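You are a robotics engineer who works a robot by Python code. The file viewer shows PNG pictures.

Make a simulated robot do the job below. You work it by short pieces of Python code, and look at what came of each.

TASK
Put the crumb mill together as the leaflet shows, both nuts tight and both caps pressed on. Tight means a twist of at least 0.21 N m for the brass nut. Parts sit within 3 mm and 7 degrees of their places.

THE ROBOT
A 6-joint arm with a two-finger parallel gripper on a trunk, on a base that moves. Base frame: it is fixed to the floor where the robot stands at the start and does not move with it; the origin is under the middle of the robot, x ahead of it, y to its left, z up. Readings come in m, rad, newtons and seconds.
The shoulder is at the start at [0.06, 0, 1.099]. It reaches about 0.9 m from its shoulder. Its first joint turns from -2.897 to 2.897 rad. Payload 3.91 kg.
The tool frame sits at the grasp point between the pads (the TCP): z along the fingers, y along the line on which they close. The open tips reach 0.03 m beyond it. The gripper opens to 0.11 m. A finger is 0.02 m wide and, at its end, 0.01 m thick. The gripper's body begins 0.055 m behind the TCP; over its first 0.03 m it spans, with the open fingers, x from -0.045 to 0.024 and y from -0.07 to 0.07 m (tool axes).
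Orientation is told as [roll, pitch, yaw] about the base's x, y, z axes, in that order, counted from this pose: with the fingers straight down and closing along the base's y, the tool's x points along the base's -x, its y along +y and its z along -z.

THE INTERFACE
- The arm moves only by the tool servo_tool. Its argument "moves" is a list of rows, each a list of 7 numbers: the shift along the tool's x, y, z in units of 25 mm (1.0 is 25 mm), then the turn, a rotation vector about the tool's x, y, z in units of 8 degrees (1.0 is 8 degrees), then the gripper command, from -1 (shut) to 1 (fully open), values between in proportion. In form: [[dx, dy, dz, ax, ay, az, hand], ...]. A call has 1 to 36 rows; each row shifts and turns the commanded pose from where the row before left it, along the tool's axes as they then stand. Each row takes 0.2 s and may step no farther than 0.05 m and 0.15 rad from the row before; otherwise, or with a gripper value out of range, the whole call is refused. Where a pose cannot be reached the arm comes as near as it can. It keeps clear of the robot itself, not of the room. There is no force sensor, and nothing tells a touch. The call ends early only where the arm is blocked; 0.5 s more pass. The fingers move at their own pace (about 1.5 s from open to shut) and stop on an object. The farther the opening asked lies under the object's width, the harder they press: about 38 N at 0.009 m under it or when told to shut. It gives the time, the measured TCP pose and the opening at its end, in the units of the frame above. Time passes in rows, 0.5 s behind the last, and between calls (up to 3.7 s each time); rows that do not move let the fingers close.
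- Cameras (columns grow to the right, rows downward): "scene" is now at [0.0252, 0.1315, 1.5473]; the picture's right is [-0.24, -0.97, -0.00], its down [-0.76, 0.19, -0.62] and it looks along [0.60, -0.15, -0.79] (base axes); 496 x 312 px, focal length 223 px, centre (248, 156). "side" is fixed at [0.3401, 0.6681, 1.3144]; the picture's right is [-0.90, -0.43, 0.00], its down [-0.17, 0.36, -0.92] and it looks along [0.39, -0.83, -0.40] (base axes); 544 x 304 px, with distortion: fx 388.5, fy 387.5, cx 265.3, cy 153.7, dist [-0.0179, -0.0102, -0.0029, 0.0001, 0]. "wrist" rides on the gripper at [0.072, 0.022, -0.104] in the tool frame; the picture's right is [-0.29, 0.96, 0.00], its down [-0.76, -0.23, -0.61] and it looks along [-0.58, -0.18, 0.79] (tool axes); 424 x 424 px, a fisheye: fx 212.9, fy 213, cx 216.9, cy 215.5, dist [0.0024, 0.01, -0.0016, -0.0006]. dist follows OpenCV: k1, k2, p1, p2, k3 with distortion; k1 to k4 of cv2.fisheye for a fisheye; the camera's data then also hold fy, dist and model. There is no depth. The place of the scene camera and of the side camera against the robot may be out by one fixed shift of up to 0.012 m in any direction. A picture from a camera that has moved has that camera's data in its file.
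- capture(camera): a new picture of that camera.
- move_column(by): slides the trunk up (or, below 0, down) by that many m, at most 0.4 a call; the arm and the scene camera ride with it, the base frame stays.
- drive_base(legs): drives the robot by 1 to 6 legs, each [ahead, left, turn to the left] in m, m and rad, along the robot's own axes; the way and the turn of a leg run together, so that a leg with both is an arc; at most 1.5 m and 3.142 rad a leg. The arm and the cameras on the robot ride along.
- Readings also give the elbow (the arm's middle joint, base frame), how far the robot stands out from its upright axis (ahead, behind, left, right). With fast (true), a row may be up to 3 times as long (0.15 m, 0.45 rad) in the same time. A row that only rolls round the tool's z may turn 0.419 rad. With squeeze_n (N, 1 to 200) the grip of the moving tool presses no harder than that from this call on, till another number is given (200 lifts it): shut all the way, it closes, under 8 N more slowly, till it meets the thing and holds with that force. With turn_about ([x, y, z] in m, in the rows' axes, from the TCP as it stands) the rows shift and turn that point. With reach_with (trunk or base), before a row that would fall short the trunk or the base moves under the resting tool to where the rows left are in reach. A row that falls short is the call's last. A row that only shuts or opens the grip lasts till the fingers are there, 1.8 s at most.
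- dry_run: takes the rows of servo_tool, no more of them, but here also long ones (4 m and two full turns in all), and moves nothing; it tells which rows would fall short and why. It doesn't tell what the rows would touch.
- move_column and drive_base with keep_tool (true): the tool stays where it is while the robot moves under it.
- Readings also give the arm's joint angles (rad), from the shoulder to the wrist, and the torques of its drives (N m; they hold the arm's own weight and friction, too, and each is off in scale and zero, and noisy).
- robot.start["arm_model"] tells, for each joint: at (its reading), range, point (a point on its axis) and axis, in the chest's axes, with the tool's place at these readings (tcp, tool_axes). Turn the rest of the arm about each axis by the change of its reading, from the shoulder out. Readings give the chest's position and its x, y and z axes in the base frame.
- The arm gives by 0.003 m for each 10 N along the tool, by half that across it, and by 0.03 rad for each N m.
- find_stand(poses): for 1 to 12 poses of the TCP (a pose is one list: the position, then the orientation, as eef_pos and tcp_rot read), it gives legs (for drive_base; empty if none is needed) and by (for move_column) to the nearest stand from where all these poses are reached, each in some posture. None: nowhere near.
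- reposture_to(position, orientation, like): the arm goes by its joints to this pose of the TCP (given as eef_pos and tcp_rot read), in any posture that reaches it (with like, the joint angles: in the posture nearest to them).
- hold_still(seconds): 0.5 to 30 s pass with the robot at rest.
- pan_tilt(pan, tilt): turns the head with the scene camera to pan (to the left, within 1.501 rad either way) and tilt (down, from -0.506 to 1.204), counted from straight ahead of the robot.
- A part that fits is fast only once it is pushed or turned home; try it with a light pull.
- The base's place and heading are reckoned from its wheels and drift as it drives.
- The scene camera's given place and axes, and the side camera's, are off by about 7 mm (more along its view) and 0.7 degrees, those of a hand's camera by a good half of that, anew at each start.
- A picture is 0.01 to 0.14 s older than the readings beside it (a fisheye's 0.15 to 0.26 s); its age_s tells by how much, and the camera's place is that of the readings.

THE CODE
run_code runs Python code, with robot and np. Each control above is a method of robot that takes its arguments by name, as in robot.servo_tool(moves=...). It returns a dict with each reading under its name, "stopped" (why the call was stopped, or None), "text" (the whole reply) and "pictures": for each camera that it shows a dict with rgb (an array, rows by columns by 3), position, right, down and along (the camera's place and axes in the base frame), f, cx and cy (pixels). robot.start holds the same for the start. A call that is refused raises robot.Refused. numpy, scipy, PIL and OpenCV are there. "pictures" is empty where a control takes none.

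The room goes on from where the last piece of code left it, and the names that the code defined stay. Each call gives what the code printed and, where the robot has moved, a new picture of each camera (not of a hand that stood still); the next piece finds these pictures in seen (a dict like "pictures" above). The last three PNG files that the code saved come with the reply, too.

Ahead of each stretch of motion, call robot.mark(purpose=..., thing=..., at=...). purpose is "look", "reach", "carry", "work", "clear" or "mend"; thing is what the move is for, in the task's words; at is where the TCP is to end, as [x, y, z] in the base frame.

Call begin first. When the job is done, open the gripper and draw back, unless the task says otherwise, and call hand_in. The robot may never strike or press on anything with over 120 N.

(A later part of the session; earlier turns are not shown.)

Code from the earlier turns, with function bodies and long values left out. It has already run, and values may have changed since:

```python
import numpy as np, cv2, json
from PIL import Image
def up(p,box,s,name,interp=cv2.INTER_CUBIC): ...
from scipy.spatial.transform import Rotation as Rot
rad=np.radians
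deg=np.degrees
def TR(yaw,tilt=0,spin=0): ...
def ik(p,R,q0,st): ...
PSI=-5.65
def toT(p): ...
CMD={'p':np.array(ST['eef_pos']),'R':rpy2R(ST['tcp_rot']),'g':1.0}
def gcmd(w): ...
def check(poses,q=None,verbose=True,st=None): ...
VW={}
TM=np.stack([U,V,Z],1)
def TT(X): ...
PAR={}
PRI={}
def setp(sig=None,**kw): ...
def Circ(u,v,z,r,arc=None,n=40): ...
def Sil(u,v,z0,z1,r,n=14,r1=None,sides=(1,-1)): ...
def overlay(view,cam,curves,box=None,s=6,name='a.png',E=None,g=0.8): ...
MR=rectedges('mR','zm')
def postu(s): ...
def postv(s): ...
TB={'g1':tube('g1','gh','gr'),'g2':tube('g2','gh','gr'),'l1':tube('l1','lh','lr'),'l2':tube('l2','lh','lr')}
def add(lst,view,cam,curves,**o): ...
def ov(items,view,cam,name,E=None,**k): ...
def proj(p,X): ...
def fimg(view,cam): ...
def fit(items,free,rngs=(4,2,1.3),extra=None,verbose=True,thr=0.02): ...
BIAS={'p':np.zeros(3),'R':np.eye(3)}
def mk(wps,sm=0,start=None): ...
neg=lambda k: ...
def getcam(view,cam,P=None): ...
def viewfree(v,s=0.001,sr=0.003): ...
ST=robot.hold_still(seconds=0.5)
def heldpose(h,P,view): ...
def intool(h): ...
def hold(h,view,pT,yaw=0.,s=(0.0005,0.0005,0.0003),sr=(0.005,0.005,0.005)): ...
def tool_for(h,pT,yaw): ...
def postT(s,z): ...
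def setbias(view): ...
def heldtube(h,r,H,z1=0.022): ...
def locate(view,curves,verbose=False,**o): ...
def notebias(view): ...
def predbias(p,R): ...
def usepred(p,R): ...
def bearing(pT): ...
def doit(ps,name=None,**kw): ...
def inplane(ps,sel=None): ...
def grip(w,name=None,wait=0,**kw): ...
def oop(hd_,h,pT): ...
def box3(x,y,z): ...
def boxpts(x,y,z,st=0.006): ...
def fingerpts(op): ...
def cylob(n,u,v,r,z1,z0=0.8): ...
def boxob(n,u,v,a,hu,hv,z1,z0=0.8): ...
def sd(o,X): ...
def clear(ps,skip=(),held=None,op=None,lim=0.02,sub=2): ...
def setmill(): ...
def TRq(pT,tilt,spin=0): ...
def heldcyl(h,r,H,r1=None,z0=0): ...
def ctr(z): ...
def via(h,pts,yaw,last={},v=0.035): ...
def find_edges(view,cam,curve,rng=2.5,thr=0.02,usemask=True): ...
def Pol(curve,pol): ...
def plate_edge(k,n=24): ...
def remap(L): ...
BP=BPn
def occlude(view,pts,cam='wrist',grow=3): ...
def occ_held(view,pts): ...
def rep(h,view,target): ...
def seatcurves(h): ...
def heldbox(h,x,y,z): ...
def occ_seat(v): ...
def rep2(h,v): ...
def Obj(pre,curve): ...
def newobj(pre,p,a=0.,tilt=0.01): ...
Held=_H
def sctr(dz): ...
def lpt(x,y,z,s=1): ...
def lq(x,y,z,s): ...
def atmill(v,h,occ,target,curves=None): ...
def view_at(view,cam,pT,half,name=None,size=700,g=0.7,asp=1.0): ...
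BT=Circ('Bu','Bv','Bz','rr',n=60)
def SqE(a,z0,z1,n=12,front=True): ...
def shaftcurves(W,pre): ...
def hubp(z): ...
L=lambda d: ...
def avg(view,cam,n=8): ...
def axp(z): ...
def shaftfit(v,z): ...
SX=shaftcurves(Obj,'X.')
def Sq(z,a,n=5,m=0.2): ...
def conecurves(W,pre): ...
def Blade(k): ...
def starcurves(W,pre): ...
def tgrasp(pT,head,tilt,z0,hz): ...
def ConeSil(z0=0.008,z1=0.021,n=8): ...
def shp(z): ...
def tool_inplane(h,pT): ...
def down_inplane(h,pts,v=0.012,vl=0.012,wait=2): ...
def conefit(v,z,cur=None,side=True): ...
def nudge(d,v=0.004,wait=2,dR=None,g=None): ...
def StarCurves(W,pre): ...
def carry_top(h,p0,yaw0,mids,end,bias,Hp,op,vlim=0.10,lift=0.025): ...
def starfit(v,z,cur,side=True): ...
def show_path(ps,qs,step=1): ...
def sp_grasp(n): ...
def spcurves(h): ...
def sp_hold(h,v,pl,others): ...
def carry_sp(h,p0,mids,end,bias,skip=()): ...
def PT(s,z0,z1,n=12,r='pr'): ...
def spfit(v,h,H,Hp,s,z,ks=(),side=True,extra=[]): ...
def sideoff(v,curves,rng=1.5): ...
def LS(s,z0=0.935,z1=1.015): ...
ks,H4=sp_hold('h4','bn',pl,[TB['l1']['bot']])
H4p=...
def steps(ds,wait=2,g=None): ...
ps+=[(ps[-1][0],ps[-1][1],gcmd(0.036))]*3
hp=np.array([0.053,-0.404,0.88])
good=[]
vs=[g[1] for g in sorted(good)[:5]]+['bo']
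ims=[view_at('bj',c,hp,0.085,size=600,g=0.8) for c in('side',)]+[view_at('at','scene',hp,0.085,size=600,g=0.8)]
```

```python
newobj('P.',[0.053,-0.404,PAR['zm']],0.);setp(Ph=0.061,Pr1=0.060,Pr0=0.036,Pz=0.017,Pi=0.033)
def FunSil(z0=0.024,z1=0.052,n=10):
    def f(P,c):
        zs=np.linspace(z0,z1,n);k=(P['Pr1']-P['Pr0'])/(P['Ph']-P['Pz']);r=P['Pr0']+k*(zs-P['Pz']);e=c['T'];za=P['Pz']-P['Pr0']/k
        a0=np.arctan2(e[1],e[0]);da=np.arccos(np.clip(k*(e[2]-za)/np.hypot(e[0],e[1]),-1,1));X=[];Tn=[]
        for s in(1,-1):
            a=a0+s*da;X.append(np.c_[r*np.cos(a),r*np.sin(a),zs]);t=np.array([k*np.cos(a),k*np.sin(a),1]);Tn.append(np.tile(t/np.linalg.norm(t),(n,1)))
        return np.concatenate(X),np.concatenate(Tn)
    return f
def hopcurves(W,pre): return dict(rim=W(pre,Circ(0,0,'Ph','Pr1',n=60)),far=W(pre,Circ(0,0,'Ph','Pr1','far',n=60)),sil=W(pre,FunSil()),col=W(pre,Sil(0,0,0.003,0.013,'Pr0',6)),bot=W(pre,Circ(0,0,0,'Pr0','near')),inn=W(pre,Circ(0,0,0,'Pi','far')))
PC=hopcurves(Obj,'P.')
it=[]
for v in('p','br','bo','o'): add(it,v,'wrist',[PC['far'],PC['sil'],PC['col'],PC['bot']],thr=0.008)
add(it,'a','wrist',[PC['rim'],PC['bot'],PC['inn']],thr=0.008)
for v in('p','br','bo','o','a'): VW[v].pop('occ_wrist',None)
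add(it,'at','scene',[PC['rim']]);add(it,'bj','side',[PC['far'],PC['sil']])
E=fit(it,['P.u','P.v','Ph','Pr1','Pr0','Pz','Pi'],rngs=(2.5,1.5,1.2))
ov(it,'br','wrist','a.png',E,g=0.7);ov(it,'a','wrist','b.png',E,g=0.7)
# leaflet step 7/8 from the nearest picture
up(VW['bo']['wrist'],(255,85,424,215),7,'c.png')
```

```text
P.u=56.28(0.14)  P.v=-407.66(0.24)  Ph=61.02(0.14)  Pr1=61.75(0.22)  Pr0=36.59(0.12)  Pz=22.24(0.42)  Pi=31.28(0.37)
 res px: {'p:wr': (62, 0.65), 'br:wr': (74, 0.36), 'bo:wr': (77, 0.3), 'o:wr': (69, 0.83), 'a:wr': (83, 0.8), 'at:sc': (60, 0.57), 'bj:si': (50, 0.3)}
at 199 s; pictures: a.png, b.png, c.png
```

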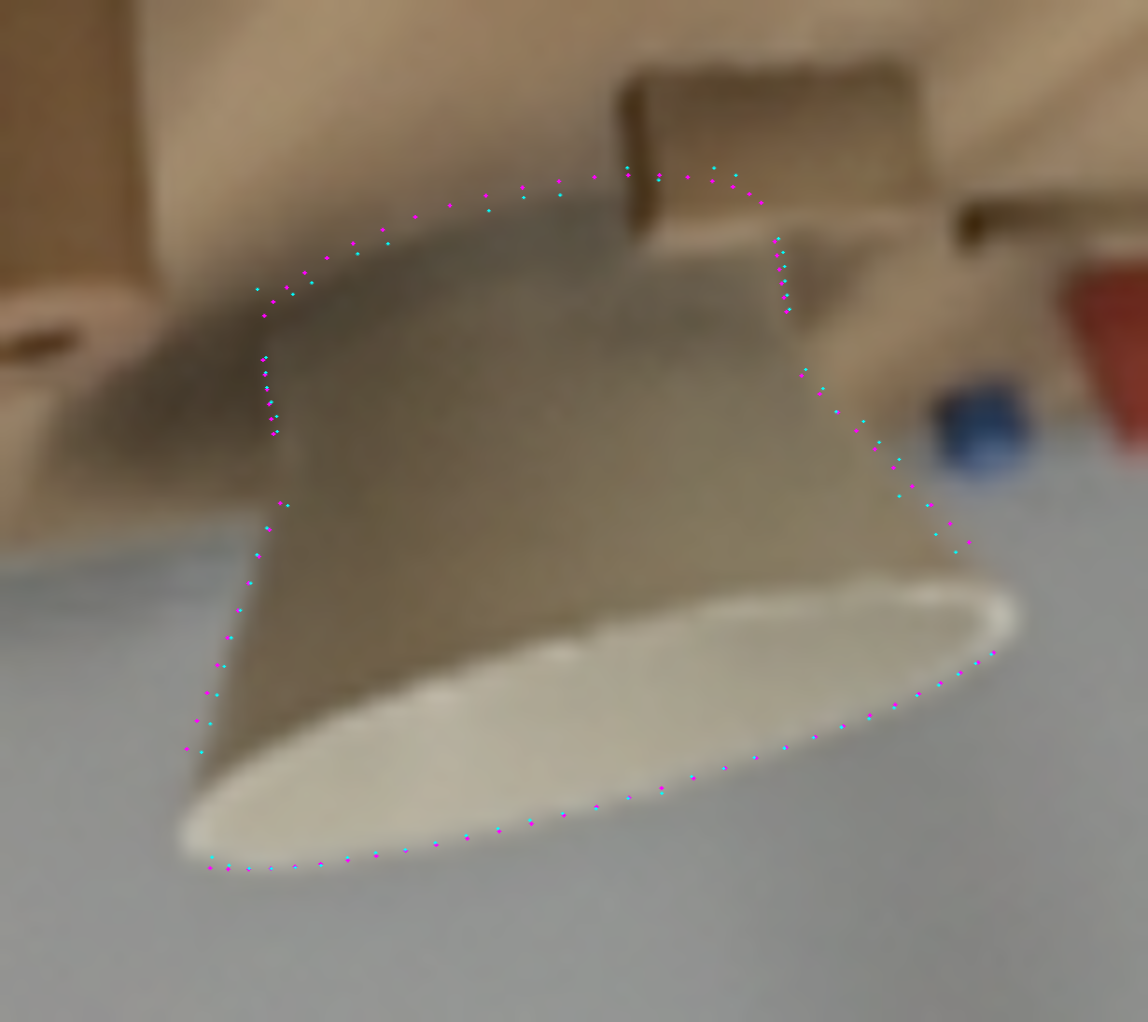

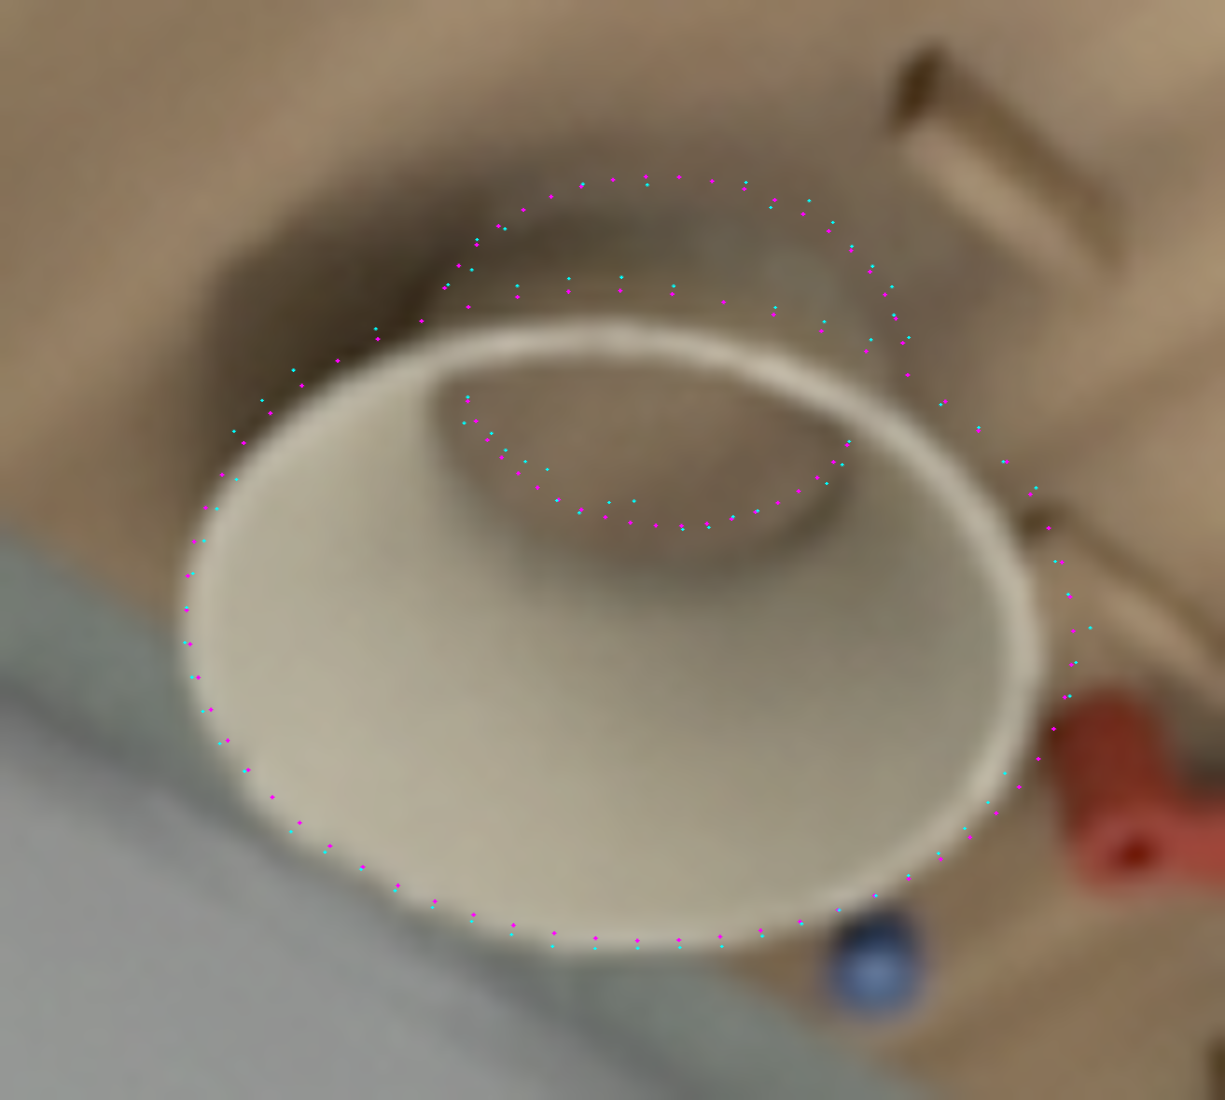

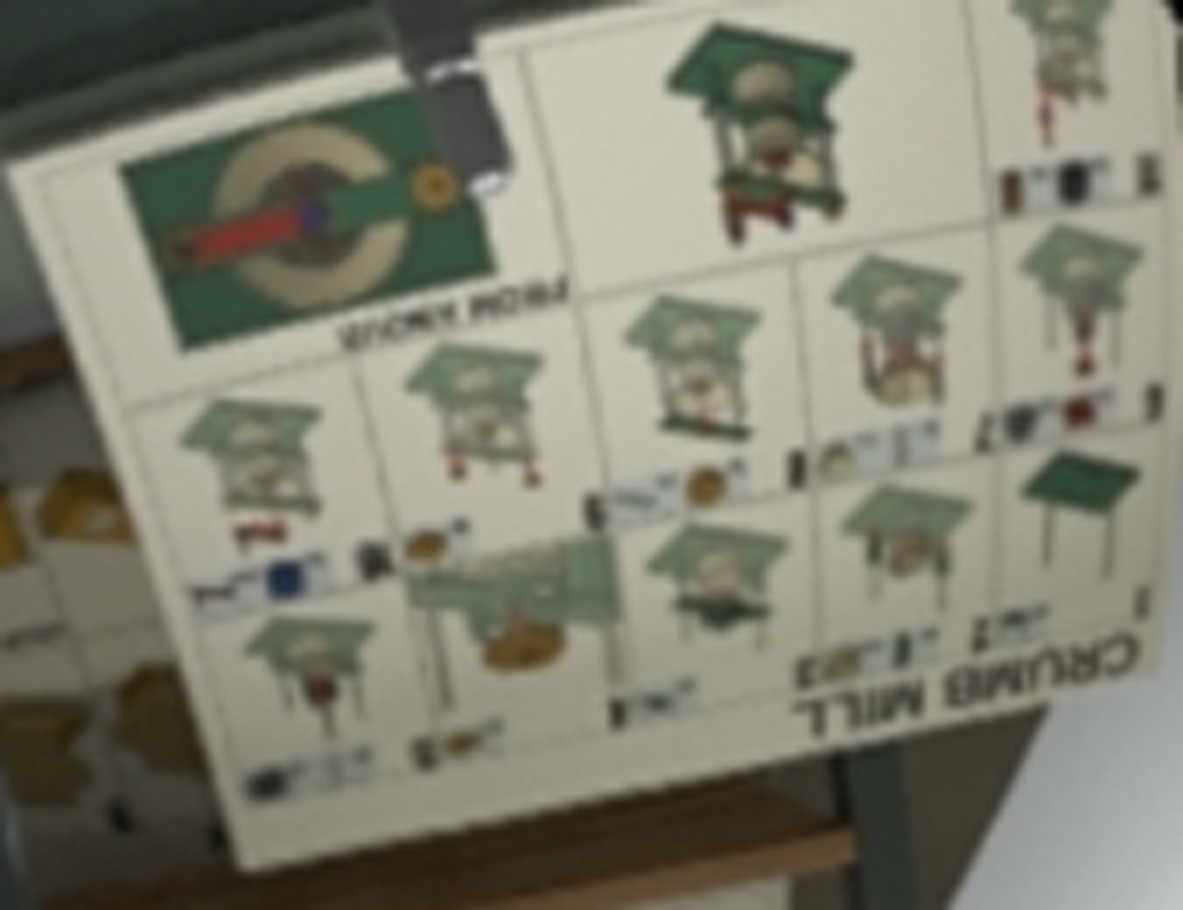

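```python
setp(Ph=0.060,Pr1=0.0605,Pr0=0.0365,Pz=0.018,Pi=0.034);PAR['P.u']=0.0575;PAR['P.v']=-0.413
it=[]
for v in('p','br','bo','o','bq'): add(it,v,'wrist',[PC['rim'],PC['sil'],PC['col']],thr=0.012)
add(it,'a','wrist',[PC['rim']],thr=0.03)
add(it,'at','scene',[PC['rim']],thr=0.03);add(it,'bj','side',[PC['far'],PC['sil']])
for v in('at','bj'): pass
ex=[]
for v in('p','br','bo','o','bq','a'):
    add(it,v,'wrist',[MR['left'],MR['far'],TB['nA']['top'],TB['nB']['top']]);ex+=[v+'.'+k for k in('ru','rv','rz')]
    for k in('ru','rv','rz'): PRI[v+'.'+k]=(PAR[v+'.'+k],0.002)
E=fit(it,['P.u','P.v','Ph','Pr1','Pr0','Pz']+ex,rngs=(3,2,1.2))
overlay('br','wrist',[PC['rim'],PC['sil'],PC['col'],PC['bot']],name='a.png',E=E,g=0.7);overlay('a','wrist',[PC['rim'],PC['bot'],PC['inn']],name='b.png',E=E,g=0.7);overlay('p','wrist',[PC['rim'],PC['sil'],PC['col'],PC['bot']],name='c.png',E=E,g=0.7);
print(deg(np.arctan((PAR['Pr1']-PAR['Pr0'])/(PAR['Ph']-PAR['Pz']))))
```

```text
P.u=58.05(0.22)  P.v=-412.68(0.37)  Ph=59.89(0.18)  Pr1=59.92(0.13)  Pr0=37.06(0.10)  Pz=17.06(0.44)  p.ru=0.65(0.46)  p.rv=-1.64(1.21)  p.rz=4.53(0.56)  br.ru=0.34(0.39)  br.rv=3.42(0.79)  br.rz=-1.07(0.62)  bo.ru=-0.79(0.34)  bo.rv=2.16(0.64)  bo.rz=-1.79(0.71)  o.ru=0.52(0.36)  o.rv=-1.35(0.70)  o.rz=1.18(0.72)  bq.ru=-6.49(0.36)  bq.rv=0.59(0.68)  bq.rz=0.40(0.73)  a.ru=-2.20(0.44)  a.rv=0.98(0.44)  a.rz=-0.93(1.07)
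 res px: {'p:wr': (182, 0.28), 'br:wr': (212, 0.24), 'bo:wr': (219, 0.18), 'o:wr': (221, 0.25), 'bq:wr': (217, 0.32), 'a:wr': (196, 0.19), 'at:sc': (60, 0.27), 'bj:si': (50, 0.43)}
28.09443589199684
at 199 s; pictures: a.png, b.png, c.png
```

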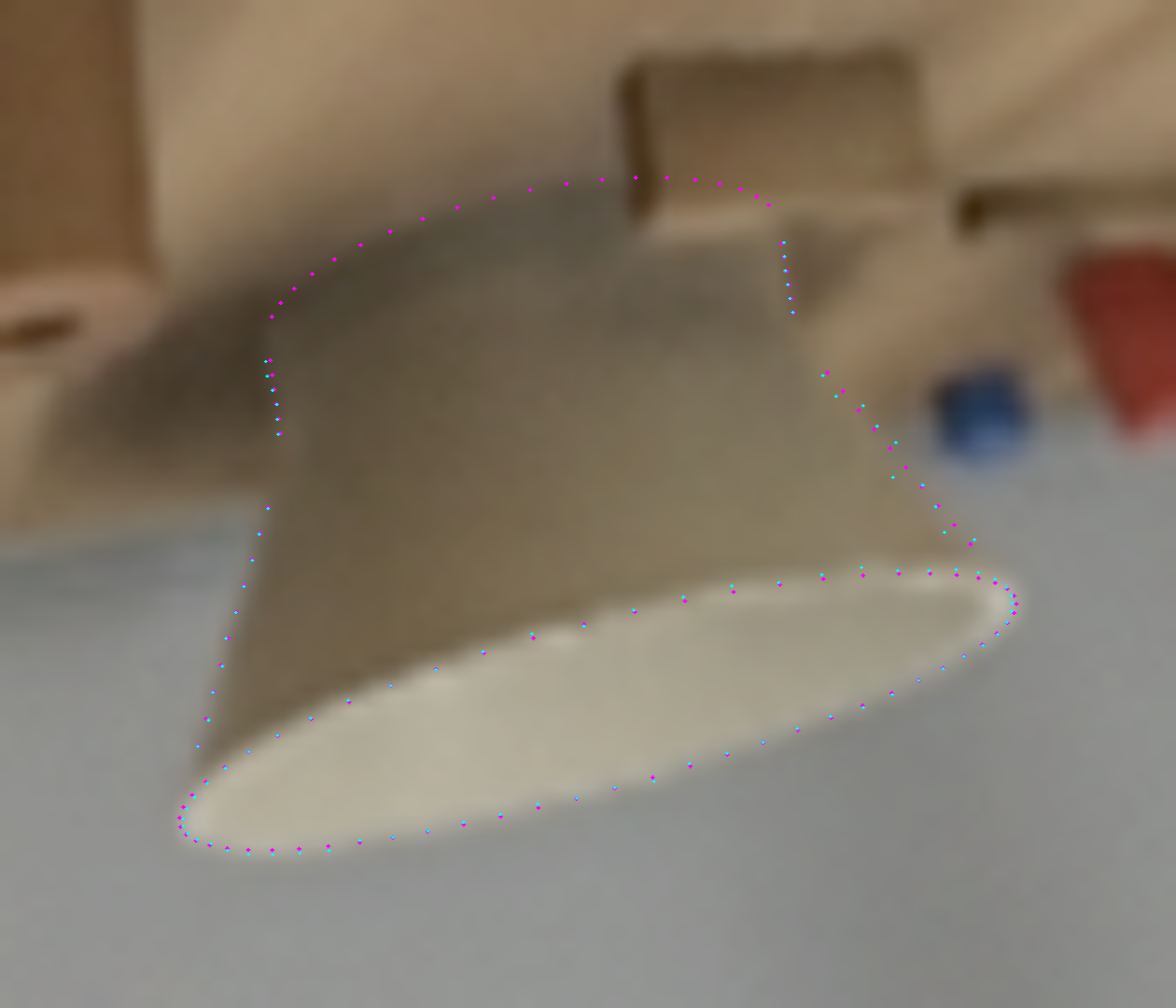

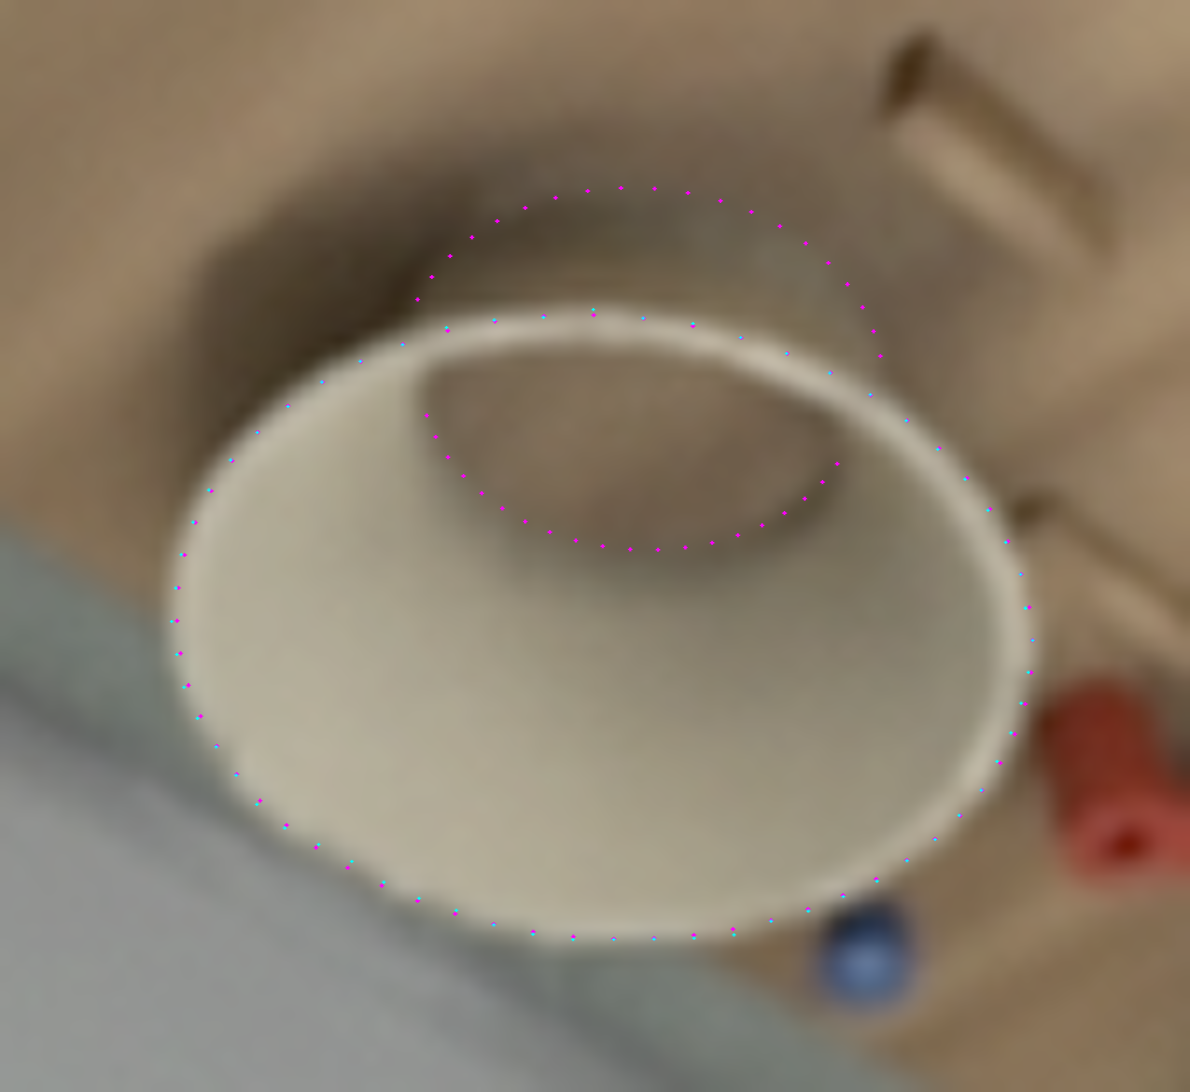

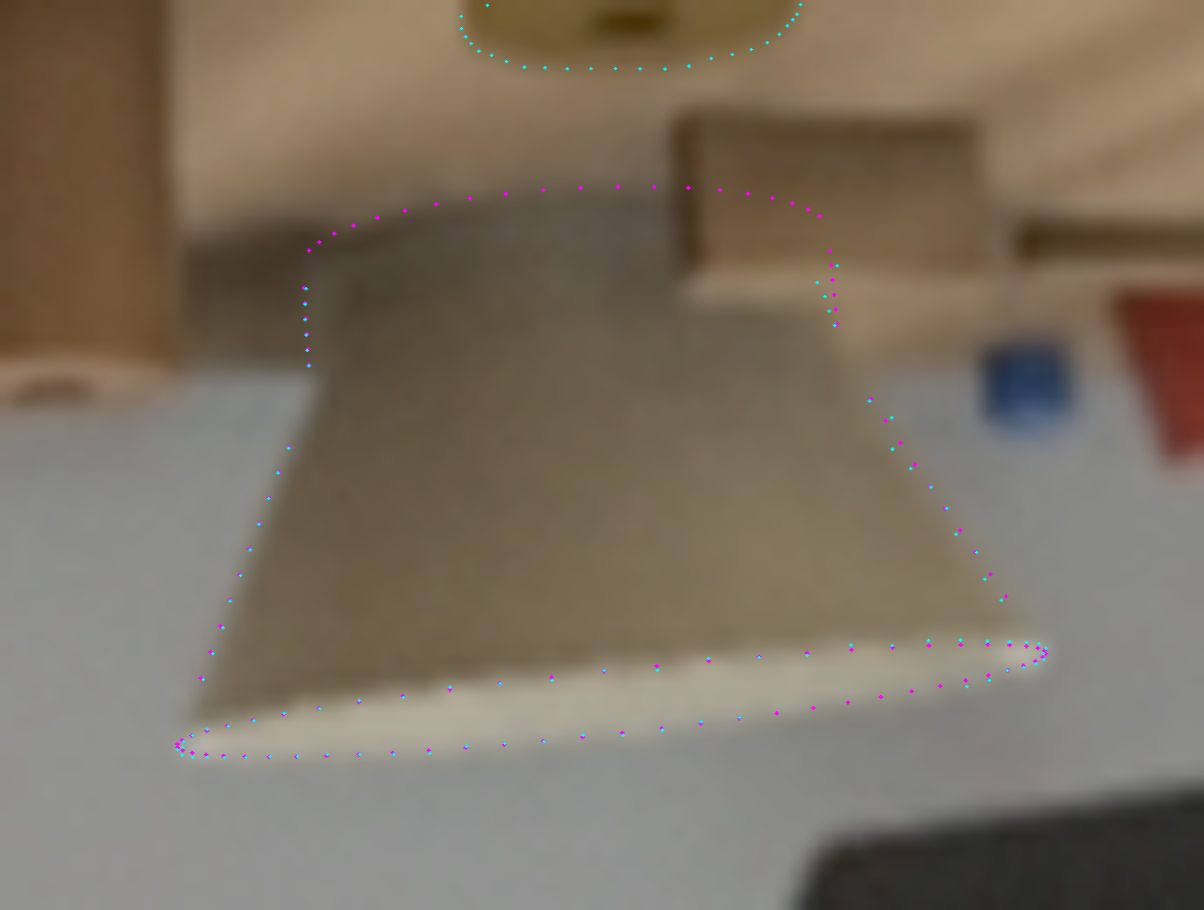

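```python
from scipy.interpolate import PchipInterpolator, CubicSpline
def curvepath(pts,ang,step=0.04,wait=2,w=None,om=0.125,plane=True,easein=False):
    "smooth path through commanded T points; ang rows (heading offset from the arm's plane, tilt, spin); w openings at the points"
    pts=np.array(pts,float);ang=np.array(ang,float);d=np.r_[0,np.cumsum(np.maximum(np.linalg.norm(np.diff(pts,axis=0),axis=1),1e-4))]
    f=PchipInterpolator(d,pts);fa=PchipInterpolator(d,ang);s=np.linspace(0,d[-1],600);X=f(s);A=fa(s)
    Rs=[TR(PSI+(bearing(x)+0.05 if plane else 0)+a[0],a[1],a[2]) for x,a in zip(X,A)]
    dl=np.linalg.norm(np.diff(X,axis=0),axis=1)/step;da=np.array([Rot.from_matrix(b@a.T).magnitude() for a,b in zip(Rs,Rs[1:])])/om
    c=np.r_[0,np.cumsum(np.maximum(dl,da))];tot=c[-1]
    ramp0=[0.5] if not easein else [0.3,0.6];ramp1=[0.7,0.35];n=max(int(np.ceil(tot-sum(ramp0)-sum(ramp1))),0)
    v=np.array(ramp0+[1.]*n+ramp1);cs=np.cumsum(v)/v.sum()*tot;out=[]
    for x in cs:
        ss=np.interp(x,c,s);p=f(ss);a=fa(ss)
        g=CMD['g'] if w is None else gcmd(w[min(np.searchsorted(d,ss-1e-9),len(w)-1)])
        out.append((TT(p),TR(PSI+(bearing(p)+0.05 if plane else 0)+a[0],a[1],a[2]),g))
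    return out+[out[-1]]*wait
def angs(R,pT=None):
    "heading (minus the bearing, if pT), tilt, spin of a tool pose"
    z=TM.T@R[:,2];t=deg(np.arccos(-z[2]));h=deg(np.arctan2(z[1],z[0])) if t>0.5 else (bearing(pT) if pT is not None else 0.)
    M=TR(PSI+h,t,0).T@R;sp=-deg(np.arctan2(M[1,0],M[0,0]))
    return np.array([h-(bearing(pT)+0.05 if pT is not None else 0),t,sp])
ph=np.array([PAR['P.u'],PAR['P.v'],PAR['zm']]);TH=27.9;SP=-90
def rimgrasp(pT,depth=0.025):
    b=bearing(pT)+0.05;e=np.array([np.cos(rad(b)),np.sin(rad(b)),0]);R=TR(PSI+b,TH,SP)
    return np.array(pT)-0.0585*e+[0,0,0.0598]-(0.03-depth)*(TM.T@R[:,2]),R
pgT,Rg=rimgrasp(ph);print(pgT,angs(Rg,pgT),angs(CMD['R'],toT(CMD['p'])))
BIAS.update(p=TM@np.array([-0.0005,-0.0015,0.0005]),R=np.eye(3));bT=TM.T@BIAS['p']
preT=pgT-0.045*(TM.T@Rg[:,2])
c0=toT(CMD['p']);z_=TM.T@CMD['R'][:,2];a0=angs(CMD['R'],c0)
pts=[c0,c0-0.045*z_,[-0.045,-0.14,1.035],[-0.03,-0.27,1.0],preT-bT]
ps=curvepath(pts,[a0,[0,a0[1],0],[0,50,-18],[0,36,-62],[0,TH,SP]],w=[0.036,0.036,0.03,0.03,0.03])
cylob('hopper',ph[0],ph[1],0.060,0.9085)
qs=check(ps);clear(ps);show_path(ps,qs,2)
# at the mill
q=qs[-1]
pm=[rimgrasp(np.array([PAR['Bu'],PAR['Bv'],z])) for z in np.linspace(1.085,0.943,6)]
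for p,R in pm:
    q,e=ik(TT(p),R,q,ST);print(p.round(3),q.round(2),round(e,4))
sv=dict(CMD);CMD.update(p=TT(pm[0][0]),R=pm[0][1]);clear([(TT(p),R,0) for p,R in pm],op=0.018,lim=0.03);CMD.update(sv)
```

```text
[ 0.0126 -0.3723  0.9126] [  0.0049  27.9    -90.    ] [ 0.0993 59.782  -0.    ]
rows 21 worst ik err 0.0000 q end [0.72 0.86 0.   1.36 0.   0.44 1.57] min [ 0.26  0.38  0.    1.36 -0.84 -0.62  0.  ] max [0.72 0.86 0.   2.22 0.06 0.44 1.57] max dq 0.9
 clear mm: {'fing-lspR': (4.9, 0), 'fing-postR': (11.4, 0), 'fing-star': (14.0, 0)}
0 [-0.0128 -0.075   1.0024] head -14.9 tilt 59.8 bear -15.0 [ 0.26  0.56  0.    2.16 -0.01 -0.62  0.  ] 36
2 [-0.0419 -0.0963  1.0286] head -18.6 tilt 56.1 bear -18.7 [ 0.33  0.41  0.    2.19 -0.01 -0.44  0.11] 30
4 [-0.0449 -0.133   1.0347] head -23.2 tilt 50.9 bear -23.3 [ 0.41  0.38  0.    2.11 -0.01 -0.24  0.29] 30
6 [-0.0441 -0.1673  1.0327] head -27.1 tilt 46.7 bear -27.2 [ 0.47  0.4   0.    2.03 -0.03 -0.1   0.49] 30
8 [-0.041  -0.1998  1.0251] head -30.4 tilt 43.1 bear -30.5 [ 0.53  0.45  0.    1.94 -0.84 -0.    1.49] 30
10 [-0.0365 -0.2319  1.0144] head -33.3 tilt 39.8 bear -33.4 [0.58 0.51 0.   1.85 0.03 0.09 0.82] 30
12 [-0.0309 -0.265   1.0019] head -36.0 tilt 36.5 bear -36.1 [0.63 0.59 0.   1.74 0.01 0.18 1.04] 30
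14 [-0.023  -0.3001  0.9866] head -38.5 tilt 33.1 bear -38.5 [0.67 0.68 0.   1.61 0.01 0.28 1.25] 30
16 [-0.0107 -0.3368  0.9654] head -40.6 tilt 29.7 bear -40.6 [0.71 0.79 0.   1.45 0.01 0.38 1.45] 30
18 [-0.0027 -0.3568  0.9519] head -41.5 tilt 27.9 bear -41.6 [0.72 0.86 0.   1.36 0.   0.44 1.57] 30
20 [-0.0027 -0.3568  0.9519] head -41.5 tilt 27.9 bear -41.6 [0.72 0.86 0.   1.36 0.   0.44 1.57] 30
[-0.046  0.001  1.149] [0.1  0.09 0.   1.8  0.   0.76 1.57] 0.0
[-0.046  0.001  1.121] [0.1  0.13 0.   1.85 0.   0.67 1.57] 0.0
[-0.046  0.001  1.092] [0.1  0.18 0.   1.9  0.   0.57 1.56] 0.0
[-0.046  0.001  1.064] [0.1  0.23 0.   1.95 0.   0.48 1.56] 0.0
[-0.046  0.001  1.036] [0.1  0.29 0.   1.98 0.01 0.38 1.56] 0.0
[-0.046  0.001  1.007] [0.1  0.36 0.   2.01 0.01 0.28 1.56] 0.0
 clear mm: {'fing-star': (7.5, 5), 'body-shaft': (23.7, 5), 'fing-shaft': (24.3, 3), 'fing-burr': (29.1, 5), 'fing-cone': (29.4, 5)}
at 199 s; pictures: none, as the robot has not moved
```

```python
pts=[c0,c0-0.02*z_,c0-0.042*z_,[-0.045,-0.14,1.035],[-0.03,-0.27,1.0],preT-bT]
ps=curvepath(pts,[a0,[0,a0[1],0],[0,a0[1]-0.5,-1],[0,50,-18],[0,36,-62],[0,TH,SP]],w=[0.036,0.036,0.036,0.036,0.03,0.03])
qs=check(ps);clear(ps)
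robot.mark(purpose='reach',thing='hopper',at=[float(x) for x in TT(pgT)])
doit(ps,'bs')
overlay('bs','wrist',[PC['rim'],PC['bot'],PC['inn']]+L(MR),name='a.png',box=(0,0,424,424),s=3,g=0.7);
```

```text
rows 21 worst ik err 0.0000 q end [0.72 0.86 0.   1.36 0.   0.44 1.57] min [ 0.27  0.38  0.    1.36 -0.06 -0.61 -0.04] max [0.72 0.86 0.   2.21 0.71 0.44 1.57] max dq 0.77
 clear mm: {'fing-lspR': (7.2, 0), 'fing-postR': (13.7, 0), 'fing-star': (16.1, 0)}
t 204.1 open 0.0299 stopped None q [0.723, 0.859, 0.0, 1.358, -0.005, 0.436, 1.574] tau [1.62, -19.54, 0.16, -5.79, -0.37, -0.71, 0.27]
 err(T) mm [ 0.5 -1.4  0.4] rot deg [-0.16  0.17 -0.01] T [-0.0021 -0.3582  0.9523]
at 204 s; pictures: scene, wrist, side, a.png
```

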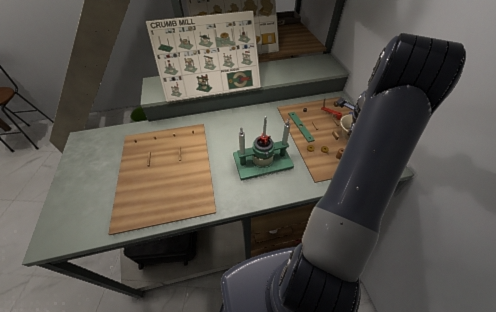

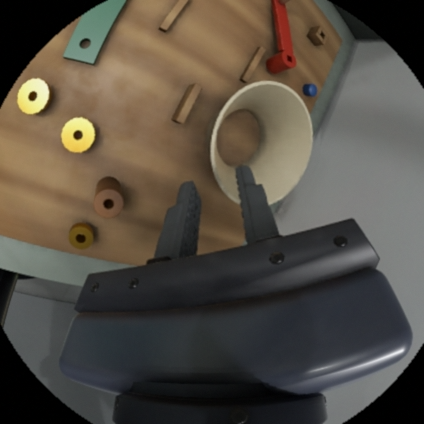

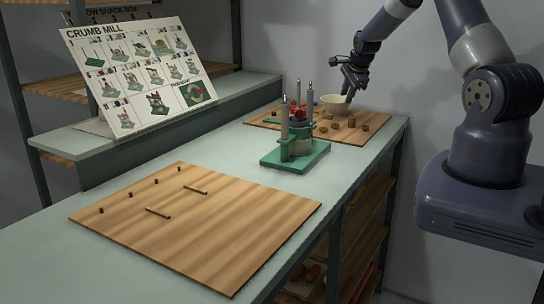

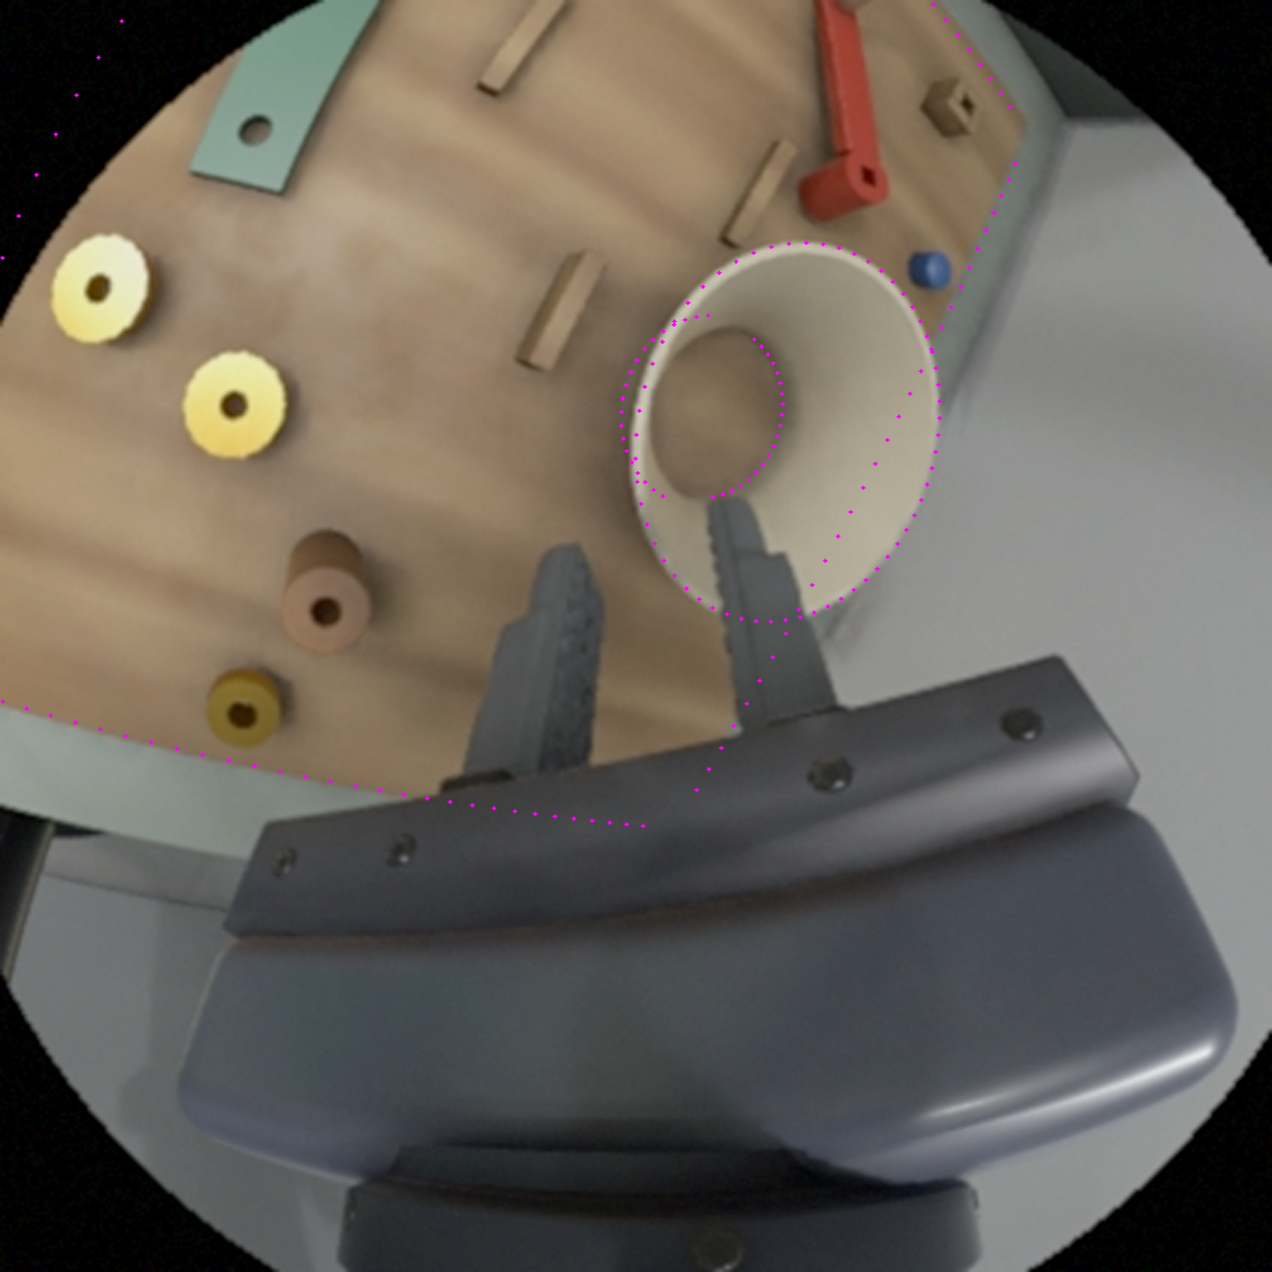

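```python
PCi=Obj('P.',Circ(0,0,'Ph','Pr2',n=60));setp(Pr2=0.057)
print(TB['bu'].keys(),TB['nA'].keys())
it=[]
for v in('p','br','bo','o','bq'): add(it,v,'wrist',[PC['rim'],PC['sil'],PC['col']],thr=0.012)
add(it,'a','wrist',[PC['rim']],thr=0.03);add(it,'at','scene',[PC['rim']],thr=0.03)
ex=[]
for v in('p','br','bo','o','bq','a'):
    add(it,v,'wrist',[MR['left'],MR['far'],TB['nA']['top'],TB['nB']['top']]);ex+=[v+'.'+k for k in('ru','rv','rz')]
add(it,'bs','wrist',[PC['rim'],MR['near'],MR['far'],MR['right'],TB['nA']['top'],TB['nB']['top'],TB['bu']['top']])
add(it,'bs','wrist',[PC['inn'],PCi],thr=0.01,rng=1.5)
occlude('bs',np.array([[0.058+0.058*np.cos(a),-0.4127+0.058*np.sin(a),0.908] for a in np.linspace(0,6.28,30)]),grow=0)
VW['bs']['occ_wrist']*=0
E=fit(it,['P.u','P.v','Ph','Pr1','Pr0','Pz','Pi','Pr2','nAu','nAv','nBu','nBv','nh','nr','buu','buv']+ex+viewfree('bs'),rngs=(3,2,1.2))
ov(it,'bs','wrist','a.png',E,g=0.7);setbias('bs');print(deg(np.arctan((PAR['Pr1']-PAR['Pr0'])/(PAR['Ph']-PAR['Pz']))))
```

```text
dict_keys(['top', 'far', 'hole', 'sil', 'bot']) dict_keys(['top', 'far', 'hole', 'sil', 'bot'])
P.u=58.71(0.23)  P.v=-413.91(0.34)  Ph=58.69(0.20)  Pr1=60.29(0.11)  Pr0=37.25(0.10)  Pz=15.75(0.44)  Pi=32.89(0.25)  Pr2=57.44(0.15)  nAu=19.86(0.14)  nAv=-209.05(0.15)  nBu=0.49(0.14)  nBv=-260.96(0.19)  nh=14.43(0.14)  nr=14.72(0.04)  buu=-91.97(0.19)  buv=-288.71(0.29)  p.ru=4.77(0.56)  p.rv=-3.27(1.10)  p.rz=4.49(0.61)  br.ru=3.45(0.46)  br.rv=1.43(0.77)  br.rz=-1.97(0.66)  bo.ru=0.72(0.39)  bo.rv=0.96(0.68)  bo.rz=-2.64(0.74)  o.ru=1.99(0.39)  o.rv=-2.55(0.73)  o.rz=0.58(0.74)  bq.ru=-4.79(0.41)  bq.rv=-1.05(0.69)  bq.rz=-0.53(0.75)  a.ru=-2.22(0.53)  a.rv=0.18(0.50)  a.rz=-1.68(1.05)  bs.du=0.52(0.23)  bs.dv=-0.71(0.27)  bs.dz=-0.14(0.14)  bs.ru=-2.49(1.41)  bs.rv=-5.46(1.01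)  bs.rz=-0.48(0.76)
 res px: {'p:wr': (184, 0.28), 'br:wr': (215, 0.22), 'bo:wr': (218, 0.19), 'o:wr': (222, 0.21), 'bq:wr': (217, 0.3), 'a:wr': (196, 0.16), 'at:sc': (60, 0.29), 'bs:wr': (256, 0.23)}
 bias bs [ 1.67 -1.55  0.1 ] [-0.32 -0.25 -0.07]
28.217952106954655
at 204 s; pictures: a.png
```

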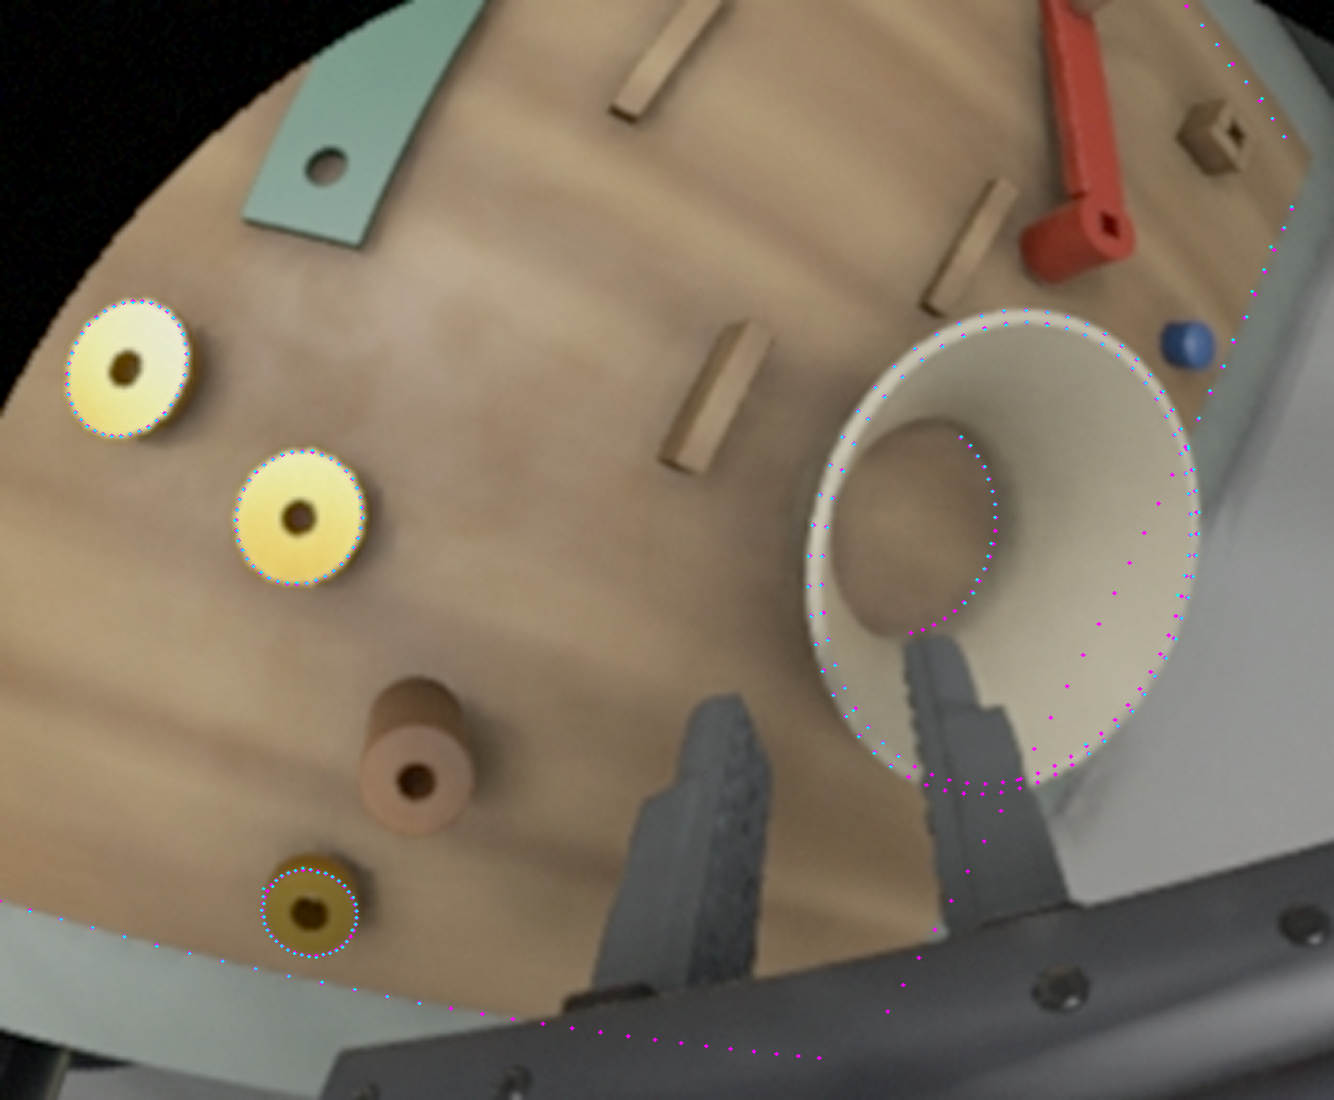

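```python
ph=np.array([PAR['P.u'],PAR['P.v'],PAR['zm']]);TH=28.0
def rimgrasp(pT,depth=0.025):
    b=bearing(pT)+0.05;e=np.array([np.cos(rad(b)),np.sin(rad(b)),0]);R=TR(PSI+b,TH,SP)
    return np.array(pT)-(PAR['Pr1']+PAR['Pr2'])/2*e+[0,0,PAR['Ph']]-(0.03-depth)*(TM.T@R[:,2]),R
pgT,Rg=rimgrasp(ph);BIAS['R']=np.eye(3)
BIAS['p']=TM@np.array([0.0010,-0.0015,0.0001])
ps=mk([dict(p=TT(pgT),R=Rg,v=0.018,w=0.02,wait=1)])
ps+=[(ps[-1][0],ps[-1][1],-1)]*2
doit(ps,'bt')
ML_R=[MR['near'],MR['far'],MR['right'],TB['nA']['top'],TB['nB']['top'],TB['bu']['top']]
it,E=locate('bt',ML_R)
ks=hold('hp','bt',ph,0.,s=(0.002,0.002,0.001),sr=(0.02,0.02,1e-6))[:5]
HP=hopcurves(Held,'hp');HP['rim2']=Held('hp',Circ(0,0,'Ph','Pr2',n=60))
add(it,'bt','wrist',[HP['rim']]);
E=fit(it,viewfree('bt')+ks,rngs=(4,2.5),verbose=False)
add(it,'bt','wrist',[HP['rim2'],HP['inn']],thr=0.01,rng=1.5)
E=fit(it,viewfree('bt')+ks,rngs=(2,1.3))
ov(it,'bt','wrist','a.png',E,g=0.7);setbias('bt');rep('hp','bt',ph)
```

```text
t 206.0 open 0.0027 stopped None q [0.726, 0.976, 0.0, 1.274, 0.0, 0.403, 1.567] tau [2.09, -19.76, 0.28, -4.87, -0.32, -0.45, 0.13]
 err(T) mm [-0.2 -1.8  1.5] rot deg [-0.05  0.11 -0.01] T [ 0.0118 -0.3735  0.9129]
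bt.du=2.07(0.15)  bt.dv=-0.02(0.15)  bt.dz=-0.08(0.12)  bt.ru=-1.32(1.50)  bt.rv=-1.44(0.88)  bt.rz=-1.85(0.82)
 res px: {'bt:wr': (103, 0.16)}
held hp origin in tool [-0.0004  0.0227  0.0856]
bt.du=2.04(0.16)  bt.dv=-0.01(0.18)  bt.dz=-0.09(0.12)  bt.ru=-1.40(1.93)  bt.rv=-1.46(1.06)  bt.rz=-2.00(0.93)  hp.x=0.81(0.19)  hp.y=-0.24(0.37)  hp.z=1.65(0.32)  hp.rx=-0.48(2.69)  hp.ry=-8.34(3.64)
 res px: {'bt:wr': (189, 0.28)}
 bias bt [ 1.89 -1.6   1.74] [-0.16 -0.07 -0.06]
hp - place mm [ 0.78 -0.25  1.65] axis [-0.0084  0.0006  1.    ] yaw -0.01
at 206 s; pictures: scene, wrist, side, a.png
```

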